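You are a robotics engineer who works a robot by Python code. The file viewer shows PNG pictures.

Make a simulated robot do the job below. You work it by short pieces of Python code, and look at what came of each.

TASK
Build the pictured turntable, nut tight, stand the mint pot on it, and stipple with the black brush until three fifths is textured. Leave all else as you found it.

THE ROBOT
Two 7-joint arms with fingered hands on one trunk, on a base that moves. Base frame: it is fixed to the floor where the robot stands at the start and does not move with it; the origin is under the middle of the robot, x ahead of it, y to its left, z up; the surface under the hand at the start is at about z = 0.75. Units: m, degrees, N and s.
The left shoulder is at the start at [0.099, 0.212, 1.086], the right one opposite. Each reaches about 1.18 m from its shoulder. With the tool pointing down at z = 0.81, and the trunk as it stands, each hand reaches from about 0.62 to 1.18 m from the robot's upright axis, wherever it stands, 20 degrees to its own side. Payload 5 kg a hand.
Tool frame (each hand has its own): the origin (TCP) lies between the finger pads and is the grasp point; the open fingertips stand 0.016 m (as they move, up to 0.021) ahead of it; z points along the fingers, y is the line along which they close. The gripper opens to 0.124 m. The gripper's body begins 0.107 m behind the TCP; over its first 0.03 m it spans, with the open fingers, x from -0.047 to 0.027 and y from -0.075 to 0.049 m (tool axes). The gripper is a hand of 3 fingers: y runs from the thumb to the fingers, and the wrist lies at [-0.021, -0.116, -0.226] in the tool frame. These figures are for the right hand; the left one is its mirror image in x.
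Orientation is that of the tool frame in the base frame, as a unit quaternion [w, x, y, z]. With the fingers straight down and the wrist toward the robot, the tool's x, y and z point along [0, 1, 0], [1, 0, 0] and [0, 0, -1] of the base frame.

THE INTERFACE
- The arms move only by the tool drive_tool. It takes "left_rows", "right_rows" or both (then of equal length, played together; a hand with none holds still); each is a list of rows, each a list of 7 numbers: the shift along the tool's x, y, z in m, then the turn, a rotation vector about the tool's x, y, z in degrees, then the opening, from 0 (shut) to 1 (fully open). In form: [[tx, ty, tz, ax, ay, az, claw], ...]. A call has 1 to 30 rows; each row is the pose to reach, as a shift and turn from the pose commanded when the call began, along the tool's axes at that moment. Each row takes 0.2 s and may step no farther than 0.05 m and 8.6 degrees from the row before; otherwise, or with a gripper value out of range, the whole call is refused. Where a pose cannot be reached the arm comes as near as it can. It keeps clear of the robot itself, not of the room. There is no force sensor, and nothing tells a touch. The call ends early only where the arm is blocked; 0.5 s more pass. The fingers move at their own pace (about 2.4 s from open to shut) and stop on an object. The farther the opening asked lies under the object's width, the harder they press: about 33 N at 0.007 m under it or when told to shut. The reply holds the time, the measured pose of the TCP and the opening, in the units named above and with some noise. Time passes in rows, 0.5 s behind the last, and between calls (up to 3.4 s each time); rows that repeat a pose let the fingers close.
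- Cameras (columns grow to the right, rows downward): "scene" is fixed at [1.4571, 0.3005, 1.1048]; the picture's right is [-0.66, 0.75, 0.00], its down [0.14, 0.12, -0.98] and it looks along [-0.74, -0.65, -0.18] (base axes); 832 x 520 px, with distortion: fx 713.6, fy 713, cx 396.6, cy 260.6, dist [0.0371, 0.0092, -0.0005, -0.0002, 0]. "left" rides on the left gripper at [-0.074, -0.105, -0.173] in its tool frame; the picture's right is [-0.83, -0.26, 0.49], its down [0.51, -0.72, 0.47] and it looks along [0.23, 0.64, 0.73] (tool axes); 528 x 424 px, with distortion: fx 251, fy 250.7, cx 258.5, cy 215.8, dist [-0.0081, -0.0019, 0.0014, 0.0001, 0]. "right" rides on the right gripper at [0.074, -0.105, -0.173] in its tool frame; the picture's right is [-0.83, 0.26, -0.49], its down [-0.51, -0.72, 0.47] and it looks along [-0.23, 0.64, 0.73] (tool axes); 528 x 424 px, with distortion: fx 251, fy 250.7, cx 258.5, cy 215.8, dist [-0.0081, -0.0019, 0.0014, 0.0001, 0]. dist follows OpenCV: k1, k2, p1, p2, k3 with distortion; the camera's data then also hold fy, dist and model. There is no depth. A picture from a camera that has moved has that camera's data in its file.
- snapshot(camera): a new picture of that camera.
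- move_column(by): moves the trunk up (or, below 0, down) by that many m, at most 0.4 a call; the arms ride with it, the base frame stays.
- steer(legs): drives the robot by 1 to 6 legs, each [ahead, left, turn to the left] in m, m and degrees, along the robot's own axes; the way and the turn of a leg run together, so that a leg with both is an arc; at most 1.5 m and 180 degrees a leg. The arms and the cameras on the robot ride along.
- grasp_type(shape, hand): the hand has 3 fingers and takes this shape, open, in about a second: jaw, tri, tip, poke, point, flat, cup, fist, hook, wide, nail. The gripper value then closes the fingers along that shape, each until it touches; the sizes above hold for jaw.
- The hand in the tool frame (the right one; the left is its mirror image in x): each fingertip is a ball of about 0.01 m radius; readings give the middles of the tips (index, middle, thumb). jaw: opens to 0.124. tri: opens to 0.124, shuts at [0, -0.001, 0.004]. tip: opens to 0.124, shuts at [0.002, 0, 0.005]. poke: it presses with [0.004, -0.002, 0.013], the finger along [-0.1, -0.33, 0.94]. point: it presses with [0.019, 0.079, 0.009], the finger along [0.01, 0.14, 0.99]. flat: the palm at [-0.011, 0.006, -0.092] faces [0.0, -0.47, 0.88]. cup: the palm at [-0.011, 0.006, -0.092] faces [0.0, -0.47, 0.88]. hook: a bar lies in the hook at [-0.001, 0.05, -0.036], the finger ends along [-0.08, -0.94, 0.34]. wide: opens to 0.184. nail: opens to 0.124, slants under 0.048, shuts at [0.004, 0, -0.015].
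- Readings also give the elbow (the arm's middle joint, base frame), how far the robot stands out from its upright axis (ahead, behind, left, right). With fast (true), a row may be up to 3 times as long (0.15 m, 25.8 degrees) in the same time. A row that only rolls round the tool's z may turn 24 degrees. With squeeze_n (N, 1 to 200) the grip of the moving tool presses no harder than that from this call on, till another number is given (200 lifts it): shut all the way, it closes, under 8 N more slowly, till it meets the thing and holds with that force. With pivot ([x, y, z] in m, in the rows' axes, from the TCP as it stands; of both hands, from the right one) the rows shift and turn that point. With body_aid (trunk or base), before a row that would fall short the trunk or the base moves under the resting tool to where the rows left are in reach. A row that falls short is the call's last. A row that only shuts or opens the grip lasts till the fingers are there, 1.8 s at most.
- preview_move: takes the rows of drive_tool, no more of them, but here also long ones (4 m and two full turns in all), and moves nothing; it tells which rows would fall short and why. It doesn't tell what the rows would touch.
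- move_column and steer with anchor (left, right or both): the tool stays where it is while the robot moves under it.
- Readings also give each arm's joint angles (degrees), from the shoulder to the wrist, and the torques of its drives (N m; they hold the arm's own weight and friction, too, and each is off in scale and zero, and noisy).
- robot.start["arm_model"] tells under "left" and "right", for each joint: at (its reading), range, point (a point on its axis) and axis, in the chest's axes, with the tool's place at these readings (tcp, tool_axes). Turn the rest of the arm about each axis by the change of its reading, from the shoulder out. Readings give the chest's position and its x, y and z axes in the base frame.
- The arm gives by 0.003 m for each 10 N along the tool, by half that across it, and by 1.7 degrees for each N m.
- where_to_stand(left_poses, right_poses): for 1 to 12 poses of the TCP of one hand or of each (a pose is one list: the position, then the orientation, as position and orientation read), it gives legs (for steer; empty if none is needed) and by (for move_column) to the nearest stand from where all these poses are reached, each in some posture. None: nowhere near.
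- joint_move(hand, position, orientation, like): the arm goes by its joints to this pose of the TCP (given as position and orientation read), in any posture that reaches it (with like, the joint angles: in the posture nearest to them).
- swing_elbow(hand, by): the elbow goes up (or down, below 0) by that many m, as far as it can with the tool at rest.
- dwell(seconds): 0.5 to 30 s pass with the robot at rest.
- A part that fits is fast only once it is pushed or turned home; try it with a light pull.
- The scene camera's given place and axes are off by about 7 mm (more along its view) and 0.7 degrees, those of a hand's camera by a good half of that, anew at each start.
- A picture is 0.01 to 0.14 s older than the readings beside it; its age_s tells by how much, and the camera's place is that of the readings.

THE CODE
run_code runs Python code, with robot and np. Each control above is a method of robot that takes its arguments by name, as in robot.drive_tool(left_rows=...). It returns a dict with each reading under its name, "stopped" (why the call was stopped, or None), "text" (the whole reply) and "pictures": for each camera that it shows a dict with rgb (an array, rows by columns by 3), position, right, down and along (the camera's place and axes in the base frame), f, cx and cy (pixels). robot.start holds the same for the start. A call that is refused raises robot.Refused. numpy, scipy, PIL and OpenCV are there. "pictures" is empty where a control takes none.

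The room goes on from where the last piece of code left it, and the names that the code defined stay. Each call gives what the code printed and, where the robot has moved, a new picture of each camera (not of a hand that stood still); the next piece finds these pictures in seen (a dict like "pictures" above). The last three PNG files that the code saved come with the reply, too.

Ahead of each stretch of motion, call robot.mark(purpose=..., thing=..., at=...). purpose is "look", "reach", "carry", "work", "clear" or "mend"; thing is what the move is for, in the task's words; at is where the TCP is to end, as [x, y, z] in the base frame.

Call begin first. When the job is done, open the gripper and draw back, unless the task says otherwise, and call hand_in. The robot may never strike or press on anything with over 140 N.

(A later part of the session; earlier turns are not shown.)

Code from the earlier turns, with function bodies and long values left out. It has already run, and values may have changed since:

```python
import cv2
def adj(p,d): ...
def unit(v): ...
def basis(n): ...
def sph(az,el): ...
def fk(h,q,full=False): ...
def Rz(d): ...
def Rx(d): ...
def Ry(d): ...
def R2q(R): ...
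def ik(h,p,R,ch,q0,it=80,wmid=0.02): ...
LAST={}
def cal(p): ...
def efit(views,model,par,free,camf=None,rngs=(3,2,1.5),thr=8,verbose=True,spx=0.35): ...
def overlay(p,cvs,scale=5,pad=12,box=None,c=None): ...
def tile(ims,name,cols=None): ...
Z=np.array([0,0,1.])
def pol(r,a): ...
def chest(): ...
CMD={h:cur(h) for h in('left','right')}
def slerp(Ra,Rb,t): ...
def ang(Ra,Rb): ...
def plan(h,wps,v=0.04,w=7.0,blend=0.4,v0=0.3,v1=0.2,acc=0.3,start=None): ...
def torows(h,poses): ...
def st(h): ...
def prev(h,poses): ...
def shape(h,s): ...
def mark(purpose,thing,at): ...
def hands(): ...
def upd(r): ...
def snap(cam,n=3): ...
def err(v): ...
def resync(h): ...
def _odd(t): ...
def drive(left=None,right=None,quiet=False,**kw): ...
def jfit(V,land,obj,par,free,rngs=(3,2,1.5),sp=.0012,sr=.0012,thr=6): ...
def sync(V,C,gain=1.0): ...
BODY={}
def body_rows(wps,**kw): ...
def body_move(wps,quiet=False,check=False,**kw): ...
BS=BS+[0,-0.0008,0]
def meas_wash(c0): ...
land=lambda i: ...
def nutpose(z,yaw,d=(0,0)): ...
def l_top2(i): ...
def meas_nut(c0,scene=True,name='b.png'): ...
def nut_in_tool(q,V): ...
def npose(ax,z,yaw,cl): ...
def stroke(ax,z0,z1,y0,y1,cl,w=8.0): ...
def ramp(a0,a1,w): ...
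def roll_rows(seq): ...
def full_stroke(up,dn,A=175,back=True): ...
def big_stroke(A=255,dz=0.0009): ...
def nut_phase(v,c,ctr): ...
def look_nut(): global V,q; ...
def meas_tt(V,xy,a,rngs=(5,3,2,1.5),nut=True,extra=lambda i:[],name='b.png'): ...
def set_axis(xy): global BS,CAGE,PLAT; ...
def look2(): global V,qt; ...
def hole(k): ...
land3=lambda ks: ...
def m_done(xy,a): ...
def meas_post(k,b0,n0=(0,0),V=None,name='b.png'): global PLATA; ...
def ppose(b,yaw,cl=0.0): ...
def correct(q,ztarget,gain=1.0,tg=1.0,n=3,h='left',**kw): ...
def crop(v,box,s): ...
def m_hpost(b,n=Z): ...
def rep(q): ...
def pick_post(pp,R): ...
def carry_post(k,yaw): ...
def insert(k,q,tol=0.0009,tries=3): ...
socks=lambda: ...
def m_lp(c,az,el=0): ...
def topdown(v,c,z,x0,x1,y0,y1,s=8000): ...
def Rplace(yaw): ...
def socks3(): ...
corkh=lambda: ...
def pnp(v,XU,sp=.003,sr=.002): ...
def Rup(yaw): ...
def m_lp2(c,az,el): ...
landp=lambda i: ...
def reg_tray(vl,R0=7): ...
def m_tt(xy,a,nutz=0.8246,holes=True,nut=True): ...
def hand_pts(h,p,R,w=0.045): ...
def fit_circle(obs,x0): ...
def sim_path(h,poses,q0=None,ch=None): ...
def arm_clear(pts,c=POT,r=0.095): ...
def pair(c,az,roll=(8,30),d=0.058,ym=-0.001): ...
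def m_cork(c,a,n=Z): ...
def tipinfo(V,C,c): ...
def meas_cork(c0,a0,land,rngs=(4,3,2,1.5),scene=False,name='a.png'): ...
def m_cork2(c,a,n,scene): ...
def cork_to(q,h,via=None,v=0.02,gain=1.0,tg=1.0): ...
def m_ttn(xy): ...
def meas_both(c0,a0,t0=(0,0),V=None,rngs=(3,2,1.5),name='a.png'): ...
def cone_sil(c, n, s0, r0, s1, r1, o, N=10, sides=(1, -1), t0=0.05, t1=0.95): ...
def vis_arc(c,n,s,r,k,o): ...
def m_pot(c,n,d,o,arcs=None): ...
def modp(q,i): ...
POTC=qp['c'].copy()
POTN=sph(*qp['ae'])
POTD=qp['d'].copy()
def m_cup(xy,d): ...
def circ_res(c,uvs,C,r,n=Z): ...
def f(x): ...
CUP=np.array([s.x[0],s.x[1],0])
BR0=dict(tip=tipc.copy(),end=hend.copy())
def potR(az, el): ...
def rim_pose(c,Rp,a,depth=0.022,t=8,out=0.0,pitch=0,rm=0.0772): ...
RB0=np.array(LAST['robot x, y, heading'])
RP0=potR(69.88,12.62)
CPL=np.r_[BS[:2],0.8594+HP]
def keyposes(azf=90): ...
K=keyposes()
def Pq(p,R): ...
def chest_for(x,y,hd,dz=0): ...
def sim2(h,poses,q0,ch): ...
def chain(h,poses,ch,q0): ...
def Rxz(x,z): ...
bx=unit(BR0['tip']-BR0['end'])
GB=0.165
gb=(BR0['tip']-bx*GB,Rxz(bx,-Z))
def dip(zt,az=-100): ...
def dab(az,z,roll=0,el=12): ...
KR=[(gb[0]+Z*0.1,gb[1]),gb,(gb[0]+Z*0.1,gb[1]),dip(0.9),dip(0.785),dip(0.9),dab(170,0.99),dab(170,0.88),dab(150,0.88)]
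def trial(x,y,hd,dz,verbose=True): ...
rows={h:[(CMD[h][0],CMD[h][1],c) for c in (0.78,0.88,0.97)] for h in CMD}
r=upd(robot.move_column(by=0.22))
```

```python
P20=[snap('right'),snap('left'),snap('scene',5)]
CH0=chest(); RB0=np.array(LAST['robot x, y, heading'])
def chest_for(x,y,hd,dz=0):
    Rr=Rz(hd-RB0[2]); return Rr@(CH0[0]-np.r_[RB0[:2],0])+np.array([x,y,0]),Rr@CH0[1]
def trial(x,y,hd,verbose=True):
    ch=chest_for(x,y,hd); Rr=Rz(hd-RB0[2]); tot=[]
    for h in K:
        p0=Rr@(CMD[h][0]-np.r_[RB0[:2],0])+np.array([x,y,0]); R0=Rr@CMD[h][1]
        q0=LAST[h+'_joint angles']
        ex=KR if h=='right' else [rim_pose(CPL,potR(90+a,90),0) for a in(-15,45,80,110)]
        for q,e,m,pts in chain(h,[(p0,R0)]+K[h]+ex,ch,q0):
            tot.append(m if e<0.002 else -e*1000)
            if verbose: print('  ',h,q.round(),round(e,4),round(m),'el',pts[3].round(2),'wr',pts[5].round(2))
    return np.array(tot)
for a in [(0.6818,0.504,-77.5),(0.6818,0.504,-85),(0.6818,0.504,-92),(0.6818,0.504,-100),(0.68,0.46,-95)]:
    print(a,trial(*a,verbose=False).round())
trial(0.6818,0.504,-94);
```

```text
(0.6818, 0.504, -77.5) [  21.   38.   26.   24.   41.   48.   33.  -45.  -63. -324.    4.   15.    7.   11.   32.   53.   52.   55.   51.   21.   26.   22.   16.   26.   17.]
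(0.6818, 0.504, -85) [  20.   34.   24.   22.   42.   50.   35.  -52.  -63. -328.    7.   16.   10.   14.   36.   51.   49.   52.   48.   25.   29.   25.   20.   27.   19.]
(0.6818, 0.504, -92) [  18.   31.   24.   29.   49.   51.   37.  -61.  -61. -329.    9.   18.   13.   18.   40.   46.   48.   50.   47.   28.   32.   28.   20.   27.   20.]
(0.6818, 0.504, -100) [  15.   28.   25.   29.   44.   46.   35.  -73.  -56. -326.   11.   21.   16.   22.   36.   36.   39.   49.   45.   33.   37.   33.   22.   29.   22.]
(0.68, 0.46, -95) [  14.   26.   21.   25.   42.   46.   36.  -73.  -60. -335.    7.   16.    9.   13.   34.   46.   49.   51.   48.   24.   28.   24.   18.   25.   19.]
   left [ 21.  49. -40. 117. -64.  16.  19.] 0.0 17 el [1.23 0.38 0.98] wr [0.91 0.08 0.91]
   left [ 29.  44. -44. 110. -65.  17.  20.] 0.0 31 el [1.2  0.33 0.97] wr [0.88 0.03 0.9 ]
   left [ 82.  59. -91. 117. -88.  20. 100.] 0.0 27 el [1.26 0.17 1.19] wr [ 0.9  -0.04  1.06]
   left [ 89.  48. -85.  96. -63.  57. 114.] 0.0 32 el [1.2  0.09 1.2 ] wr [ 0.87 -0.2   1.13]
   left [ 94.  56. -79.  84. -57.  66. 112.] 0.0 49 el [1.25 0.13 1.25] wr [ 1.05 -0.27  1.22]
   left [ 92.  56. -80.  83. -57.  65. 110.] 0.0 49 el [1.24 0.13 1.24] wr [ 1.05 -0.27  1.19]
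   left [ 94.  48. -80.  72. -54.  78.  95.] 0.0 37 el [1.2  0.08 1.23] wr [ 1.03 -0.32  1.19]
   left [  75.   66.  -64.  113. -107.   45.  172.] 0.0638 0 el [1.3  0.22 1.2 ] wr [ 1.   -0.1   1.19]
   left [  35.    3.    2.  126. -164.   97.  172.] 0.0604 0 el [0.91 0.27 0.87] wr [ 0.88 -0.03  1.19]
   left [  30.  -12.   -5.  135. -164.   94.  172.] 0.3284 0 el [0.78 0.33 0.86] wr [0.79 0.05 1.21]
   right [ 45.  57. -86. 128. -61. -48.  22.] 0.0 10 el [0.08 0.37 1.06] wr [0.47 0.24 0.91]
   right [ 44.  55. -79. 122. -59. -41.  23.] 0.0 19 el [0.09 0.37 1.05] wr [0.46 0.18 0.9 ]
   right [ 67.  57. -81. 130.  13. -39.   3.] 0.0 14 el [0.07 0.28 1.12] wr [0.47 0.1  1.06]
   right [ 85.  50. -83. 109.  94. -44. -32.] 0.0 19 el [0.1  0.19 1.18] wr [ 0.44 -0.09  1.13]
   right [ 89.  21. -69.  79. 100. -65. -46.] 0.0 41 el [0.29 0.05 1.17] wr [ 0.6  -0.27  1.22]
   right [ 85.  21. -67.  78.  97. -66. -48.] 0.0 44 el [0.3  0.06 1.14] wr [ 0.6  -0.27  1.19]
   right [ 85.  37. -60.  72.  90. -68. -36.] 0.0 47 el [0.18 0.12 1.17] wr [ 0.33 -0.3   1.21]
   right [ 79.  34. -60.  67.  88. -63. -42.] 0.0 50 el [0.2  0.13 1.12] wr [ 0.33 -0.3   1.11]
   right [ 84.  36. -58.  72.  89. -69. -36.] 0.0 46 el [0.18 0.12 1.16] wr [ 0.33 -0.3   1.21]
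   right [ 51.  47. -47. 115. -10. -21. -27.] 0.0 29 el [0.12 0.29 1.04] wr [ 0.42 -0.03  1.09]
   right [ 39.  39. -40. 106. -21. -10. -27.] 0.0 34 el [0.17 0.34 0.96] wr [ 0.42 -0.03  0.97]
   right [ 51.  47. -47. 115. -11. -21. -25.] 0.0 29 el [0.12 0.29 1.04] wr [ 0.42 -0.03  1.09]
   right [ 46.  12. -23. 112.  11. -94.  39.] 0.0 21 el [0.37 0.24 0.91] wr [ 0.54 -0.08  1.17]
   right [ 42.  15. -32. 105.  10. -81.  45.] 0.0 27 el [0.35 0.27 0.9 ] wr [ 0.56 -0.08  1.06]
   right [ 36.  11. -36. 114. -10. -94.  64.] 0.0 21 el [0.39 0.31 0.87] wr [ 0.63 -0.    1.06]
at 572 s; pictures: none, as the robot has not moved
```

```python
mark('reach','mint pot',K['right'][1][0])
shape('left','tri'); shape('right','tri')
r=upd(robot.steer(legs=[[0,0,-16.5]])); print(r['stopped'],_odd(r['text']),LAST['robot x, y, heading'])
for h in CMD: resync(h); st(h)
def approach():
    out={}
    for h,a in(('left',0),('right',180)):
        pg=rim_pose(POTC,RP0,a,out=0.055); 
        via=(pg[0]+np.array([0,0.015,0.13])+(1 if h=='left' else -1)*RP0[:,0]*0.015,slerp(CMD[h][1],pg[1],0.7),0.55)
        out[h]=plan(h,[via,(pg[0],pg[1],0.38)],v=0.04,w=7)
    return out
A=approach()
for h in A:
    print(h,len(A[h])); prev(h,A[h])
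    for k,(q,e,m,pts) in enumerate(sim_path(h,A[h])):
        if k%3==0 or k==len(A[h])-1: print('  ',A[h][k][0].round(3),q.round(),round(e,4),round(m),pts[3].round(2),pts[5].round(2))
```

```text
left tri 0.1124 [[-0.0122, 0.0669, 0.0051], [0.0127, 0.0642, 0.0048], [-0.0004, -0.0726, 0.0026]]
right tri 0.1156 [[0.0105, 0.0669, 0.0049], [-0.013, 0.0663, 0.005], [0.0003, -0.0707, 0.0029]]
None [] [0.6777, 0.5033, -93.9]
t=575.3 left at [ 0.664  -0.2659  1.1065] err mm [-0.2  1.   0.2] deg [-0.1 -0.   0. ] w 0.116 q [ 94.  38. -70. 104.  54. -76.  59.] el [1.13 0.04 1.23]
t=575.3 right at [ 0.5487 -0.2449  1.1095] err mm [ 0.5 -0.9 -0.3] deg [ 0.1 -0.  -0. ] w 0.1224 q [ 86.  48. -63. 112.  52. -66.  79.] el [0.12 0.17 1.2 ]
left 21
every row is in reach
left fingertips at the last pose, as now bent (base frame): [[0.638, -0.028, 0.832], [0.636, -0.032, 0.856], [0.764, -0.094, 0.841]]
   [ 0.665 -0.262  1.103] [ 94.  38. -70. 106.  53. -75.  58.] 0.0 38 [1.13 0.04 1.22] [ 0.74 -0.15  1.32]
   [ 0.676 -0.219  1.077] [ 91.  44. -74. 117.  42. -69.  53.] 0.0 27 [1.17 0.07 1.21] [ 0.76 -0.08  1.28]
   [ 0.688 -0.168  1.046] [ 87.  50. -78. 128.  25. -60.  47.] 0.0 16 [1.21 0.11 1.19] [ 0.78 -0.01  1.22]
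   [ 0.7   -0.117  1.015] [ 80.  56. -83. 135.   5. -50.  40.] 0.0 9 [1.25 0.16 1.18] [0.82 0.06 1.15]
   [ 0.711 -0.069  0.981] [ 72.  62. -87. 137. -17. -37.  34.] 0.0 7 [1.28 0.21 1.16] [0.86 0.11 1.09]
   [ 0.711 -0.053  0.925] [ 61.  63. -84. 131. -45. -22.  36.] 0.0 13 [1.29 0.25 1.13] [0.89 0.11 1.01]
   [ 0.704 -0.058  0.859] [  54.   60.  -80.  119. -106.  -11.   76.] 0.0 25 [1.28 0.26 1.1 ] [0.9  0.08 0.93]
   [ 0.702 -0.059  0.843] [  60.   59.  -88.  116. -117.  -15.   84.] 0.0 28 [1.27 0.24 1.11] [0.91 0.08 0.91]
right 22
right hand would fall short: row 12, 13, 14, 15, 16 (row 12: joint 4 at its end (1 is at the shoulder); short by 0.016 m and 5.0 degrees; another posture of the arm reaches the last pose; with body_aid the robot looks for a place from which the rows are in reach)
right fingertips at the last pose, as now bent (base frame): [[0.606, -0.019, 0.832], [0.61, -0.023, 0.855], [0.471, 0.013, 0.839]]
   [ 0.548 -0.238  1.107] [ 86.  48. -64. 113.  51. -66.  79.] 0.0 31 [0.11 0.18 1.2 ] [ 0.45 -0.1   1.29]
   [ 0.544 -0.189  1.081] [ 85.  52. -68. 122.  40. -66.  74.] 0.0 22 [0.09 0.2  1.2 ] [ 0.46 -0.03  1.27]
   [ 0.539 -0.131  1.051] [ 82.  55. -74. 133.  24. -68.  67.] 0.0 11 [0.08 0.23 1.19] [0.48 0.05 1.22]
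   [ 0.535 -0.072  1.021] [ 78.  58. -81. 141.   6. -69.  59.] 0.0 3 [0.06 0.25 1.18] [0.49 0.12 1.17]
   [ 0.531 -0.014  0.99 ] [ 73.  61. -90. 144. -15. -70.  48.] 0.0282 0 [0.06 0.29 1.16] [0.48 0.19 1.11]
   [0.531 0.013 0.942] [ 68.  61. -99. 144. -37. -66.  38.] 0.0 0 [0.06 0.31 1.14] [0.48 0.24 1.05]
   [0.538 0.005 0.876] [  65.   58. -105.  133.  -53.  -60.   32.] 0.0 11 [0.07 0.3  1.11] [0.48 0.24 0.95]
   [ 0.542 -0.     0.843] [  64.   56. -107.  128.  -61.  -57.   29.] 0.0 16 [0.08 0.3  1.1 ] [0.47 0.24 0.91]
at 576 s; pictures: scene, right, left
```

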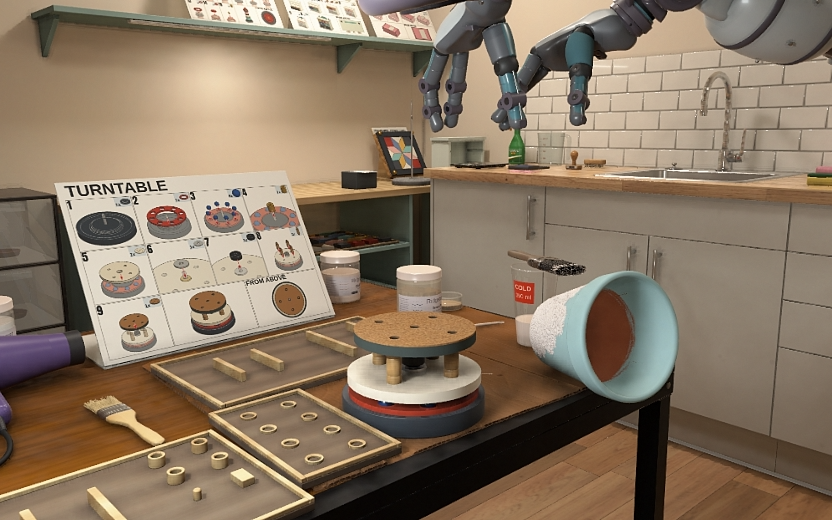

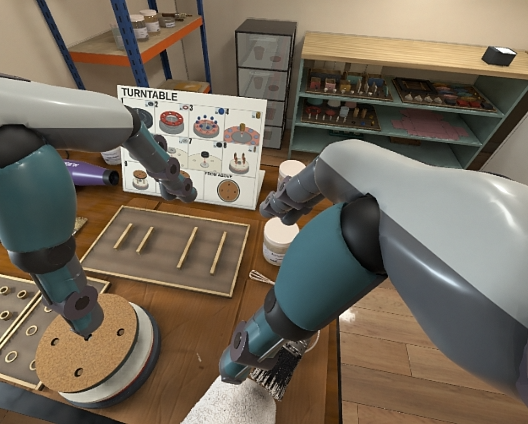

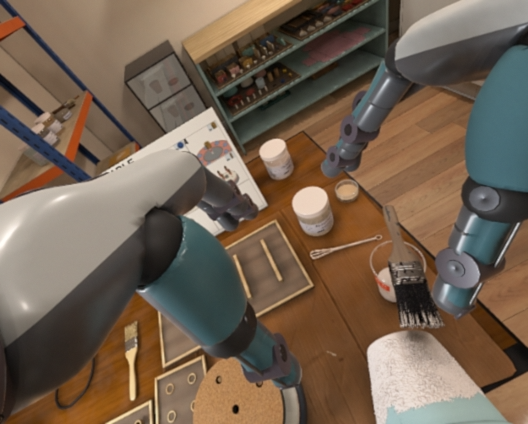

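```python
P21=[snap('right'),snap('left')]
def hand_sph(h,p,R,claw):
    w=0.124*claw; s=1 if h=='right' else -1
    L=[(0,-w/2-0.01,0.004,0.0105),(0,-w/2-0.014,-0.025,0.016),(-0.004,-0.045-w*0.13,-0.06,0.02),(-0.01,-0.047,-0.105,0.028),(-0.01,0.015,-0.115,0.035),(0.074,-0.105,-0.173,0.025),(-0.021,-0.116,-0.226,0.055),(-0.015,-0.06,-0.16,0.045)]
    for x in(0.012,-0.012): L+=[(x,w/2+0.01,0.004,0.0105),(x-0.002,w/2+0.018,-0.02,0.014),(x-0.006,0.036+w*0.3,-0.045,0.015),(x-0.008,0.042+w*0.08,-0.085,0.016)]
    L=np.array(L); L[:,0]*=s; return p+L[:,:3]@R.T,L[:,3]
PROF=np.array([(0,-0.141,0.003),(0.047,-0.141,0.003),(0.072,-0.031,0.003),(0.0755,-0.027,0.0055),(0.0795,-0.004,0.004)])
def pot_dist(X,c,n):
    v=np.atleast_2d(X)-c; s=v@n; r=np.linalg.norm(v-np.outer(s,n),axis=1); Q=np.c_[r,s]; D=[]
    for a,b in zip(PROF[:-1],PROF[1:]):
        t=np.clip((Q-a[:2])@(b-a)[:2]/((b-a)[:2]@(b-a)[:2]),0,1); D.append(np.linalg.norm(a[:2]+np.outer(t,(b-a)[:2])-Q,axis=1)-(a[2]+t*(b-a)[2]))
    return np.min(D,0)
def pot_clear(h,poses,c,n):
    o=[]
    for p,R,cl in poses:
        X,r=hand_sph(h,p,R,cl); o.append((pot_dist(X,c,n)-r).min())
    return np.array(o)
def hh_clear(A):
    n=max(len(A['left']),len(A['right'])); o=[]
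    for i in range(n):
        a=hand_sph('left',*A['left'][min(i,len(A['left'])-1)]); b=hand_sph('right',*A['right'][min(i,len(A['right'])-1)])
        o.append((np.linalg.norm(a[0][:,None]-b[0][None],axis=2)-a[1][:,None]-b[1][None]).min())
    return np.array(o)
def approach():
    out={}
    pg=rim_pose(POTC,RP0,0,out=0.05); h='left'
    out[h]=plan(h,[(pg[0]+np.array([0.02,-0.005,0.10]),slerp(CMD[h][1],pg[1],0.72),0.5),(pg[0],pg[1],0.38)],v=0.04,w=7)
    pg=rim_pose(POTC,RP0,180,out=0.05); h='right'
    out[h]=plan(h,[(np.array([0.475,-0.075,0.955]),slerp(CMD[h][1],pg[1],0.6),0.5),(pg[0]+np.array([-0.025,0.012,0.035]),slerp(CMD[h][1],pg[1],0.9),0.4),(pg[0],pg[1],0.38)],v=0.04,w=7)
    return out
A=approach()
for h in A:
    print(h,len(A[h])); prev(h,A[h]); print((pot_clear(h,A[h],POTC,POTN)*1000).round())
    for k,(q,e,m,pts) in enumerate(sim_path(h,A[h])):
        if k%3==0 or k==len(A[h])-1: print('  ',A[h][k][0].round(3),q.round(),round(e,4),round(m),pts[3].round(2),pts[5].round(2))
print((hh_clear(A)*1000).round())
```

```text
left 21
every row is in reach
left fingertips at the last pose, as now bent (base frame): [[0.636, -0.032, 0.831], [0.633, -0.036, 0.855], [0.762, -0.098, 0.84]]
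[207. 196. 181. 166. 153. 141. 131. 122. 114. 105.  85.  67.  54.  44.  37.  32.  27.  25.  28.  30.  31.]
   [ 0.665 -0.262  1.103] [ 94.  38. -70. 106.  53. -75.  58.] 0.0 38 [1.13 0.04 1.22] [ 0.74 -0.15  1.32]
   [ 0.676 -0.225  1.071] [ 91.  43. -74. 116.  41. -68.  53.] 0.0 28 [1.17 0.07 1.21] [ 0.76 -0.09  1.27]
   [ 0.689 -0.18   1.034] [ 86.  50. -79. 126.  24. -59.  46.] 0.0 18 [1.21 0.11 1.19] [ 0.79 -0.02  1.2 ]
   [ 0.701 -0.134  0.996] [ 79.  56. -83. 131.   4. -47.  40.] 0.0 13 [1.25 0.16 1.17] [0.82 0.04 1.14]
   [ 0.714 -0.09   0.958] [ 70.  61. -86. 133. -19. -34.  36.] 0.0 11 [1.28 0.21 1.15] [0.86 0.09 1.07]
   [ 0.713 -0.067  0.91 ] [ 59.  62. -81. 128. -48. -19.  38.] 0.0 16 [1.28 0.25 1.12] [0.89 0.1  0.99]
   [ 0.703 -0.064  0.855] [ 23.  49. -41. 118. -74.  13.  33.] 0.0 26 [1.23 0.37 0.99] [0.9  0.08 0.92]
   [ 0.7   -0.063  0.842] [ 20.  45. -36. 116. -71.  19.  24.] 0.0 28 [1.21 0.39 0.96] [0.91 0.07 0.91]
right 22
every row is in reach
right fingertips at the last pose, as now bent (base frame): [[0.605, -0.024, 0.831], [0.609, -0.028, 0.854], [0.47, 0.008, 0.838]]
[195. 184. 168. 152. 138. 126. 116. 108. 103.  99.  97.  80.  63.  47.  30.  17.  15.  24.  26.  26.  29.  31.]
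   [ 0.546 -0.24   1.106] [ 86.  48. -64. 113.  51. -65.  78.] 0.0 31 [0.11 0.18 1.2 ] [ 0.45 -0.1   1.29]
   [ 0.53  -0.203  1.072] [ 84.  52. -68. 120.  40. -64.  72.] 0.0 24 [0.09 0.2  1.19] [ 0.45 -0.05  1.26]
   [ 0.512 -0.159  1.032] [ 81.  57. -73. 128.  25. -62.  64.] 0.0 16 [0.07 0.24 1.19] [0.45 0.02 1.21]
   [ 0.493 -0.116  0.992] [ 76.  61. -79. 134.   6. -59.  57.] 0.0 10 [0.05 0.28 1.18] [0.45 0.08 1.15]
   [ 0.483 -0.072  0.952] [ 69.  64. -85. 137. -16. -56.  50.] 0.0 7 [0.04 0.31 1.17] [0.44 0.14 1.08]
   [ 0.498 -0.029  0.911] [ 63.  63. -92. 137. -37. -56.  41.] 0.0 7 [0.05 0.33 1.14] [0.45 0.2  1.02]
   [0.522 0.003 0.869] [ 59.  60. -98. 132. -55. -55.  32.] 0.0 12 [0.06 0.33 1.11] [0.46 0.24 0.95]
   [ 0.541 -0.005  0.842] [  58.   57. -100.  127.  -61.  -54.   27.] 0.0 17 [0.08 0.32 1.09] [0.47 0.23 0.91]
[ 43.  45.  50.  59.  71.  78.  79.  82.  87.  93.  99. 102. 103. 101.  96.  88.  82.  78.  71.  62.  55.  53.]
at 579 s; pictures: scene
```

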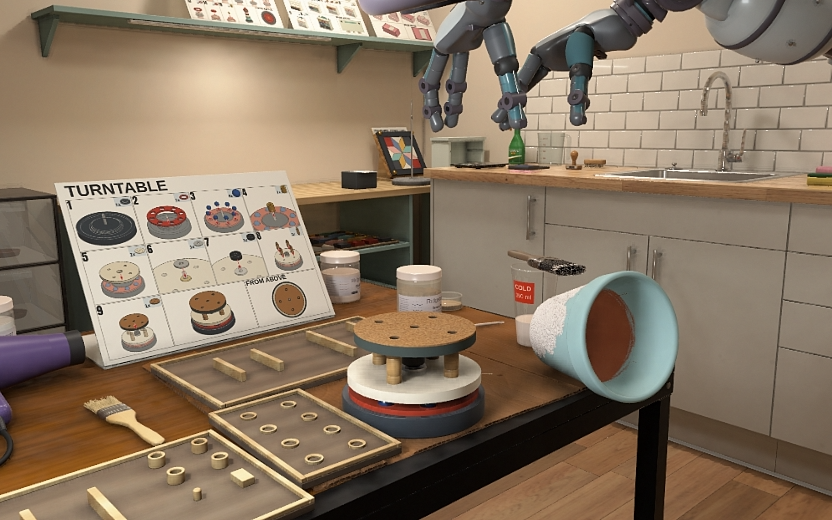

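```python
drive(**A)
V=hands()+[snap('scene')]
for v in V[:2]: err(v)
C=[cal(v) for v in V]
tile([overlay(v,m_pot(POTC,POTN,POTD,c['position']),520,pad=25,c=c) for v,c in zip(V,C)],'a.png',3)
```

```text
t=585.9 left at [ 0.6975 -0.0624  0.8406] err mm [-2.5  0.9 -1. ] deg [-0.2  0.   0.1] w 0.0477 q [  58.   59.  -86.  116. -119.  -14.   86.] el [1.27 0.24 1.1 ]
t=585.9 right at [ 0.5418 -0.0032  0.8393] err mm [ 0.9  1.9 -2.3] deg [-0.   0.  -0.2] w 0.049 q [  58.   56. -100.  127.  -61.  -54.   27.] el [0.07 0.32 1.08]
right tcp [ 0.5415 -0.0032  0.8408] - cmd mm [ 0.6  1.8 -0.8] deg [ 0.19 -0.12 -0.22]
left tcp [ 0.6998 -0.0636  0.8419] - cmd mm [-0.2 -0.3  0.3] deg [-0.01  0.05  0.13]
at 586 s; pictures: scene, right, left, a.png
```

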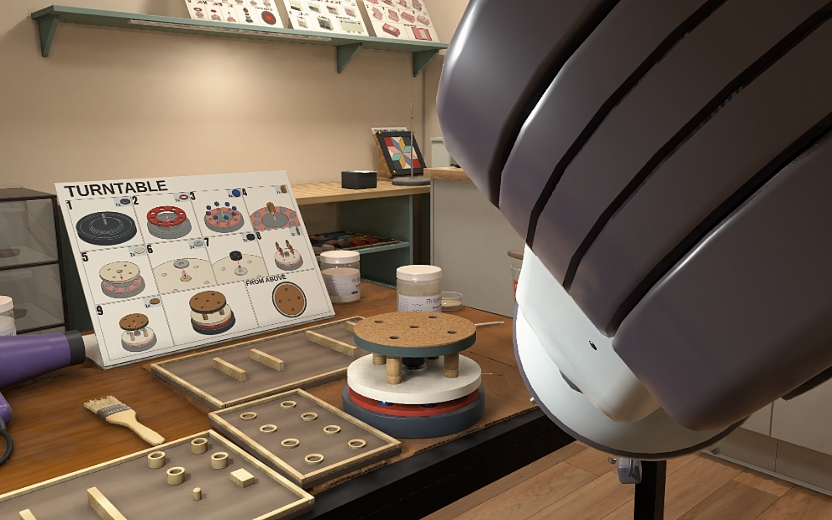

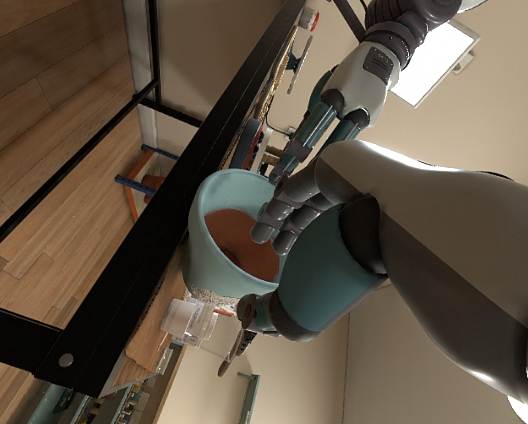

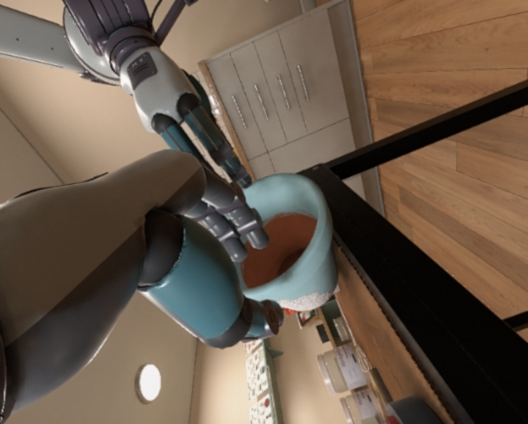

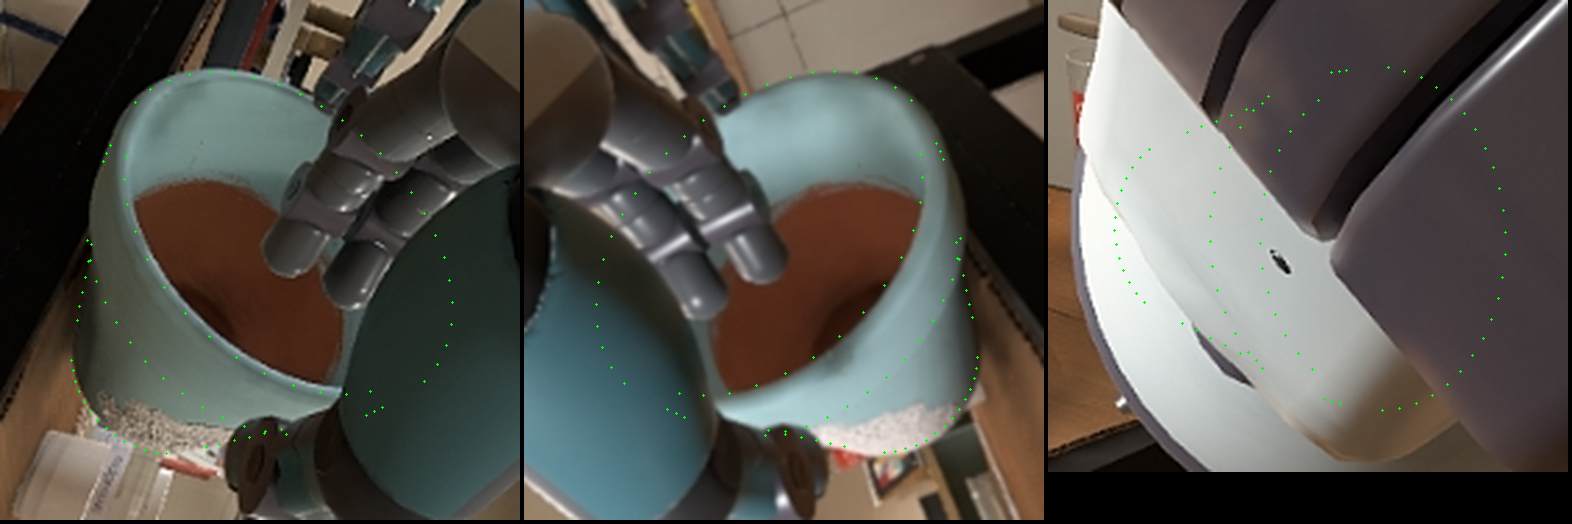

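```python
def pmask(poly,base=None):
    m=np.zeros((424,528),np.uint8) if base is None else base.astype(np.uint8).copy()
    for p in poly: cv2.fillPoly(m,[np.array(p,np.int32)],1)
    return m
V[0]['mask']=pmask([[(246,232),(270,185),(270,160),(330,135),(528,160),(528,424),(260,345),(232,320),(236,290),(274,284),(276,262)]])
V[1]['mask']=pmask([[(274,240),(250,190),(250,170),(190,148),(0,190),(0,424),(250,350),(286,325),(280,295),(242,292),(248,265)]])
q=jfit(V[:2],lambda i:m_pot(POTC,POTN,POTD,C[i]['position']),lambda q,i:[],{},{},rngs=(3,2,1.5),sp=.002,sr=.0015,thr=4)
sync(V[:2],q['_cams'],gain=0.0)
tile([overlay(v,m_pot(POTC,POTN,POTD,c['position']),700,pad=15,c=c) for v,c in zip(V[:2],q['_cams'])],'a.png',2)
def pot_wp(bx_,by_,lift,az,el):
    # pot pose from the place of its lowest bottom point
    Rp=potR(az,el); n=Rp[:,2]; up=np.cross(Rp[:,0],n); up=up*np.sign(up[2]+1e-9) if el<89.9 else -pol(1,az)
    return np.array([bx_,by_,0.7543+lift])+up*POTD[6]+n*POTD[5],Rp
print(pot_wp(0.566,-0.184,0,69.88,12.62)[0],POTC)
W=[(POTC,RP0),pot_wp(0.584,-0.164,0.006,70,24),pot_wp(0.625,-0.125,0.015,72,50),pot_wp(0.668,-0.098,0.04,78,78),(np.array([0.675,-0.155,1.01]),potR(82,90)),(np.array([0.72,-0.18,1.035]),potR(85,90)),(CPL+Z*0.022,potR(88,90))]
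ps=plan('left',W[1:],start=(W[0][0],W[0][1],0),v=0.018,w=4.5)
print(len(ps))
obs=dict(bc=np.array([0.5563,-0.2021,0.888]),bm=np.array([0.536,-0.1905,0.888]),bl=np.array([0.5156,-0.179,0.888]))
TT=np.vstack([np.array([np.r_[BS[:2],z]+pol(r,a) for a in range(0,360,10)]) for z,r in((0.775,0.0874),(0.8056,0.082),(0.8594,0.074))])
print('brush',np.array([pot_dist(np.array(list(obs.values())),p,R[:,2]).min() for p,R,_ in ps]).round(3)); print('tt',np.array([pot_dist(TT,p,R[:,2]).min() for p,R,_ in ps]).round(3))
for h,a in(('left',0),('right',180)):
    g=[rim_pose(POTC,RP0,a,out=o) for o in(0.04,0.02,0)]+[rim_pose(p,R,a) for p,R,_ in ps]
    for k,(q_,e,m,pts) in enumerate(sim_path(h,g)):
        if k%3==2 or k==len(g)-1: print('  ',h,g[k][0].round(3),q_.round(),round(e,4),round(m),pts[3].round(2),pts[5].round(2))
```

```text
fit: [('right', 54, 102, 0.45), ('left', 56, 102, 0.21)]
right true-cmd [-1.7  1.6 -0.5] [ 0.18 -0.13 -0.21]
left true-cmd [-2.5 -0.4  0.8] [-0.02  0.06  0.1 ]
[ 0.6102 -0.0634  0.8347] [ 0.6099 -0.063   0.8347]
32
brush [0.032 0.032 0.032 0.033 0.035 0.038 0.04  0.043 0.046 0.049 0.051 0.053 0.054 0.056 0.058 0.059 0.061 0.063 0.066 0.071 0.081 0.093 0.106 0.12  0.134 0.148
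 0.162 0.177 0.191 0.203 0.211 0.214]
tt [0.115 0.115 0.114 0.111 0.108 0.105 0.101 0.098 0.094 0.09  0.085 0.08  0.075 0.071 0.066 0.062 0.058 0.055 0.052 0.049 0.04  0.031 0.028 0.03  0.03  0.028
 0.027 0.025 0.024 0.027 0.032 0.034]
   left [ 0.677 -0.106  0.831] [  63.   54.  -89.  110. -121.  -15.   91.] 0.0 34 [1.24 0.2  1.09] [0.88 0.03 0.9 ]
   left [ 0.685 -0.104  0.849] [  67.   56.  -89.  114. -117.   -6.   95.] 0.0 30 [1.25 0.2  1.12] [0.89 0.02 0.94]
   left [ 0.697 -0.105  0.871] [  78.   58.  -95.  117. -109.    3.  103.] 0.0 27 [1.26 0.18 1.17] [ 0.89 -0.    1.  ]
   left [ 0.709 -0.11   0.891] [  91.   58. -103.  117.  -89.   12.  101.] 0.0 27 [1.26 0.15 1.22] [ 0.89 -0.03  1.06]
   left [ 0.721 -0.119  0.906] [  95.   57. -101.  114.  -77.   23.  103.] 0.0 30 [1.25 0.13 1.24] [ 0.89 -0.08  1.09]
   left [ 0.734 -0.132  0.92 ] [  98.   54. -100.  108.  -67.   35.  107.] 0.0 36 [1.24 0.12 1.25] [ 0.89 -0.12  1.12]
   left [ 0.745 -0.15   0.956] [102.  52. -99. 102. -59.  45. 112.] 0.0 42 [1.22 0.1  1.27] [ 0.89 -0.17  1.16]
   left [ 0.763 -0.171  0.997] [105.  51. -98.  97. -54.  53. 116.] 0.0 47 [1.22 0.09 1.29] [ 0.91 -0.21  1.2 ]
   left [ 0.805 -0.192  1.015] [106.  54. -97.  95. -52.  56. 114.] 0.0 49 [1.23 0.11 1.29] [ 0.95 -0.23  1.22]
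   left [ 0.849 -0.218  1.012] [105.  55. -96.  89. -50.  59. 110.] 0.0 51 [1.24 0.11 1.29] [ 0.99 -0.25  1.22]
   left [ 0.891 -0.242  1.008] [104.  55. -95.  84. -48.  62. 106.] 0.0 52 [1.24 0.12 1.29] [ 1.04 -0.27  1.22]
   left [ 0.901 -0.248  1.007] [104.  55. -95.  82. -48.  63. 105.] 0.0 52 [1.24 0.12 1.29] [ 1.05 -0.27  1.21]
   right [ 0.531 -0.053  0.831] [ 61.  55. -98. 122. -59. -50.  30.] 0.0 22 [0.08 0.3  1.09] [0.46 0.18 0.9 ]
   right [ 0.539 -0.051  0.849] [ 64.  57. -98. 127. -46. -47.  27.] 0.0 17 [0.07 0.3  1.11] [0.47 0.17 0.94]
   right [ 0.551 -0.054  0.872] [ 73.  58. -98. 130. -24. -43.  23.] 0.0 14 [0.07 0.28 1.14] [0.47 0.15 1.  ]
   right [ 0.561 -0.061  0.891] [  83.   58. -101.  131.   -0.  -38.   19.] 0.0 13 [0.06 0.25 1.19] [0.46 0.1  1.06]
   right [ 0.572 -0.076  0.907] [  97.   56. -107.  127.   26.  -30.   13.] 0.0 17 [0.07 0.21 1.24] [0.46 0.05 1.1 ]
   right [ 0.582 -0.096  0.921] [ 115.   49. -123.  119.   59.  -17.   -0.] 0.0 24 [0.1  0.16 1.33] [ 0.45 -0.02  1.13]
   right [ 0.592 -0.123  0.957] [ 116.   46. -119.  110.  112.  -24.  -42.] 0.0 28 [0.12 0.14 1.34] [ 0.45 -0.09  1.17]
   right [ 0.609 -0.151  0.997] [ 114.   43. -110.  102.  125.  -36.  -50.] 0.0 37 [0.14 0.12 1.34] [ 0.46 -0.15  1.2 ]
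   right [ 0.65  -0.178  1.015] [ 114.   37. -108.   96.  127.  -39.  -51.] 0.0 37 [0.18 0.09 1.34] [ 0.5  -0.19  1.22]
   right [ 0.694 -0.208  1.012] [ 112.   31. -106.   89.  128.  -41.  -53.] 0.0 36 [0.22 0.06 1.33] [ 0.55 -0.22  1.22]
   right [ 0.735 -0.236  1.008] [ 111.   25. -105.   82.  130.  -43.  -55.] 0.0 34 [0.27 0.04 1.32] [ 0.59 -0.25  1.22]
   right [ 0.746 -0.243  1.007] [ 110.   23. -104.   80.  130.  -43.  -55.] 0.0 34 [0.28 0.03 1.32] [ 0.6  -0.26  1.21]
at 586 s; pictures: a.png
```

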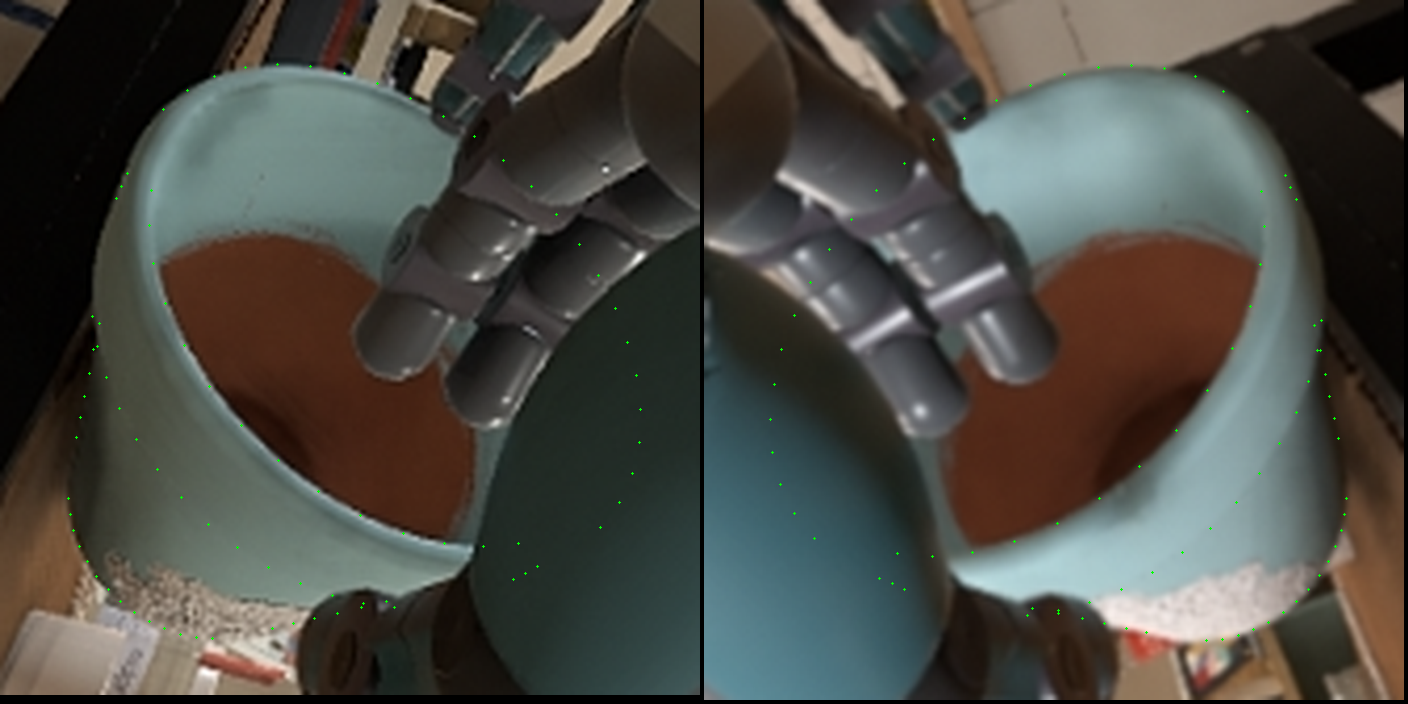

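```python
sync(V[:2],q['_cams'],gain=0.85)
mark('reach','mint pot',rim_pose(POTC,RP0,180)[0])
rows={h:plan(h,[rim_pose(POTC,RP0,a)+(0.27,)],v=0.015) for h,a in(('left',0),('right',180))}
for h in rows: print((pot_clear(h,rows[h],POTC,POTN)*1000).round())
for h in rows: rows[h]+=[rows[h][-1][:2]+(c,) for c in (0.19,0.11,0.0,0.0)]
drive(**rows,squeeze_n=30)
for h in CMD: print(h,LAST[h+'_fingertips'],LAST[h+'_joint torques'])
```

```text
right true-cmd [-1.7  1.6 -0.5] [ 0.18 -0.13 -0.21]
left true-cmd [-2.5 -0.4  0.8] [-0.02  0.06  0.1 ]
[27. 21. 15. 12. 10.  9.]
[27. 22. 16. 12. 10.  9.  9.]
t=590.6 left at [ 0.6771 -0.1052  0.8313] err mm [0.3 1.1 0.5] deg [-0.2 -0.   0.1] w 0.007 q [  63.   54.  -89.  110. -121.  -15.   90.] el [1.24 0.21 1.09]
t=590.6 right at [ 0.5313 -0.0543  0.8299] err mm [ 0.5 -1.5 -0.9] deg [ 0.3 -0.1 -0.1] w 0.0108 q [ 61.  55. -98. 122. -59. -50.  30.] el [0.08 0.3  1.09]
left [[-0.012, 0.0122, 0.0053], [0.0124, 0.0127, 0.0047], [0.0003, -0.0123, 0.0032]] [28.45, 13.13, 16.33, 11.52, 0.82, -1.62, 0.09]
right [[0.0115, 0.0135, 0.004], [-0.0117, 0.0148, 0.0033], [0.0008, -0.012, 0.0015]] [23.11, 12.81, 10.92, 9.87, -1.34, -0.59, 0.2]
at 591 s; pictures: scene, right, left
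```

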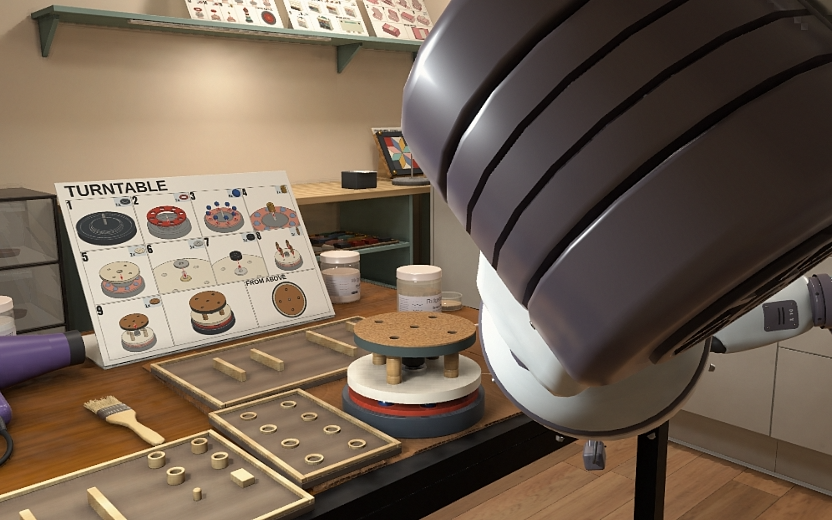

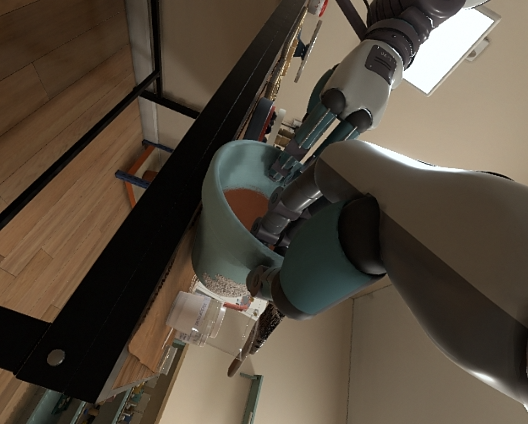

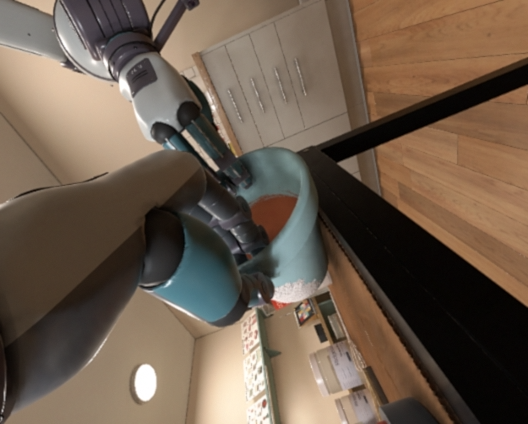

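```python
def attachR(c,Rb):
    BODY['pose']=(np.array(c,float),Rb); BODY['rel']={h:(Rb.T@(CMD[h][0]-c),Rb.T@CMD[h][1]) for h in CMD}
attachR(POTC,RP0)
mark('carry','mint pot',rim_pose(CPL,potR(88,90),180)[0])
rows,last=body_rows(W[1:],v=0.018,w=4.5)
k=max(1,int(np.ceil(len(rows['left'])/28))); print(robot.preview_move(**{h+'_rows':torows(h,rows[h][::-1][::k][::-1]) for h in rows})['text'].split('\n')[0])
def pot_from_hands():
    o=[]
    for h in CMD:
        p,R=CMD[h]; Rb=R@BODY['rel'][h][1].T; o.append((p-Rb@BODY['rel'][h][0],Rb))
    return o[0]
body_move([W[1],pot_wp(0.612,-0.137,0.012,71.5,42)],v=0.018,w=4.5,v1=0.5)
V=hands(); C=[cal(v) for v in V]; c,Rb=BODY['pose']
tile([overlay(v,m_pot(c,Rb[:,2],POTD,cc['position']),700,pad=25,c=cc) for v,cc in zip(V,C)],'a.png',2)
for h in CMD: print(h,LAST[h+'_fingertips'],LAST[h+'_joint torques'])
```

```text
every row is in reach
t=592.9 left at [ 0.7059 -0.1048  0.8875] err mm [1.4 0.8 0.2] deg [ 0.2 -0.2 -0.3] w 0.0055 q [ 82.  59. -94. 118. -98.  12. 102.] el [1.26 0.17 1.19]
t=592.9 right at [ 0.5578 -0.0591  0.8853] err mm [ 0.8 -2.8 -2. ] deg [ 0.2 -0.1 -0.3] w 0.0094 q [ 79.  58. -99. 131.  -8. -40.  21.] el [0.07 0.26 1.17]
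left [[-0.012, 0.0122, 0.0053], [0.0125, 0.0129, 0.0039], [-0.0012, -0.0125, 0.003]] [33.92, 5.94, 24.23, 12.25, 0.93, -2.16, -0.08]
right [[0.0115, 0.0135, 0.004], [-0.0117, 0.0148, 0.0033], [0.001, -0.0119, 0.0021]] [30.32, 7.24, 17.31, 9.95, -2.07, 0.92, 0.03]
at 593 s; pictures: scene, right, left, a.png
```

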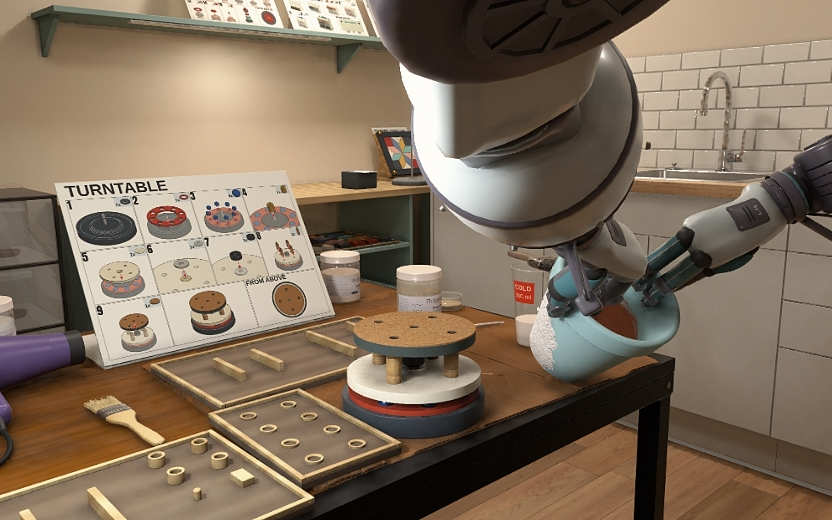

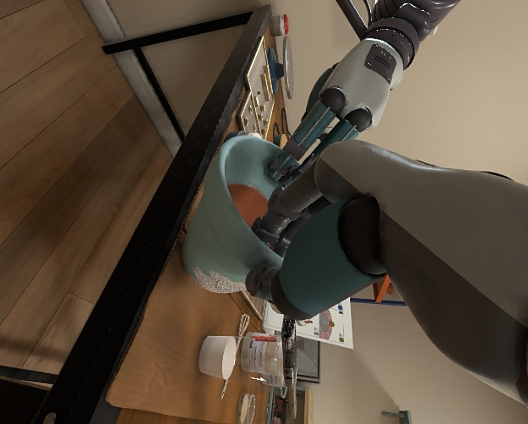

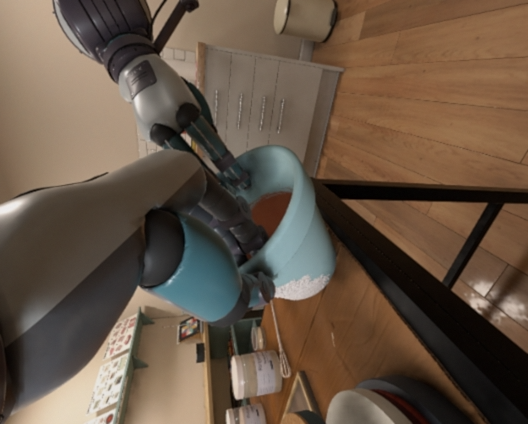

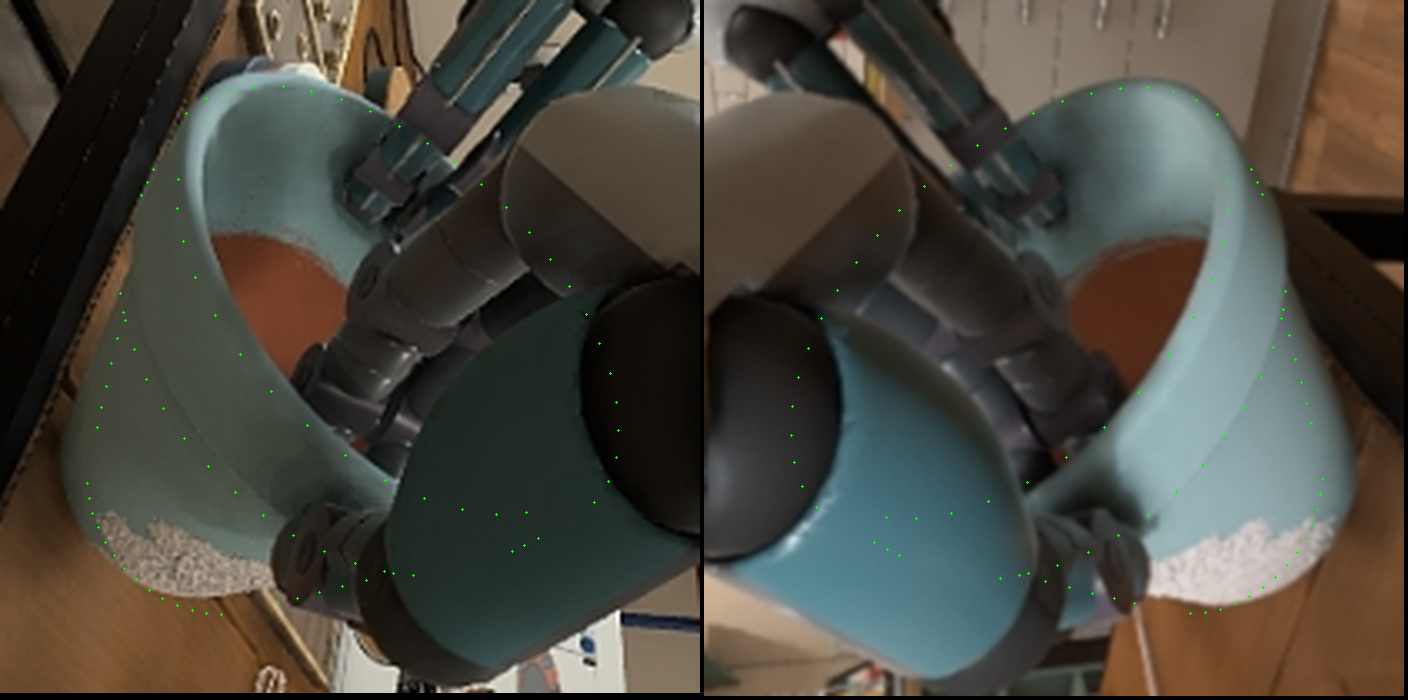

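```python
MK={'right':pmask([[(252,228),(268,195),(262,165),(300,135),(330,135),(528,160),(528,424),(280,330),(244,296),(246,266),(272,262)]]),
    'left':pmask([[(272,236),(252,200),(256,172),(215,135),(190,148),(0,190),(0,424),(235,330),(278,300),(274,272),(246,268)]])}
def fit_pot(V,c,n,rngs=(8,5,3,2,1.5),name='a.png',sp=.0012,thr=4,sc=.006,sn=.08,show=520):
    C=[cal(v) for v in V]; e1,e2,n=basis(n)
    sg=np.array([[sp]*3+[.001]*3 if v['cam']!='scene' else [.0003]*6 for v in V])
    N=lambda q:unit(n+e1*q['t'][0]+e2*q['t'][1])
    mod=lambda q,i:m_pot(q['c'],N(q),POTD,C[i]['position'])
    q=efit(V,mod,dict(c=c,t=[0,0],dv=np.zeros((len(V),6))),dict(c=sc,t=sn,dv=sg),camf=lambda q,i:adj(C[i],q['dv'][i]),rngs=rngs,thr=thr)
    q['n']=N(q); nn=q['n']; print('rim centre',q['c'],'az',round(np.degrees(np.arctan2(nn[1],nn[0])),1),'el',round(np.degrees(np.arcsin(nn[2])),1),'foot centre',q['c']-nn*POTD[5],'lowest',round((q['c']-nn*POTD[5])[2]-POTD[6]*np.sqrt(1-nn[2]**2),4))
    if name: tile([overlay(v,mod(q,i),show,pad=15,c=cc) for i,(v,cc) in enumerate(zip(V,q['_cams']))],name)
    return q
V=hands()+[snap('scene')]; V[0]['mask']=MK['right']; V[1]['mask']=MK['left']
m=np.zeros((520,832),np.uint8); cv2.fillPoly(m,[np.array([(400,0),(832,0),(832,240),(680,290),(640,310),(600,322),(552,315),(545,270),(400,200)],np.int32)],1); V[2]['mask']=m
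c,Rb=BODY['pose']; piv=c-Rb[:,2]*0.022; n1=sph(71.5,48)
q=fit_pot(V,piv+n1*0.022,n1); print(c)
```

```text
fit: [('right', 55, 102, 0.21), ('left', 49, 102, 0.24), ('scene', 61, 102, 0.27)]
rim centre [ 0.6368 -0.0709  0.9007] az 71.3 el 48.7 foot centre [ 0.6064 -0.1603  0.7934] lowest 0.7602
[ 0.635  -0.0683  0.8993]
at 593 s; pictures: a.png
```

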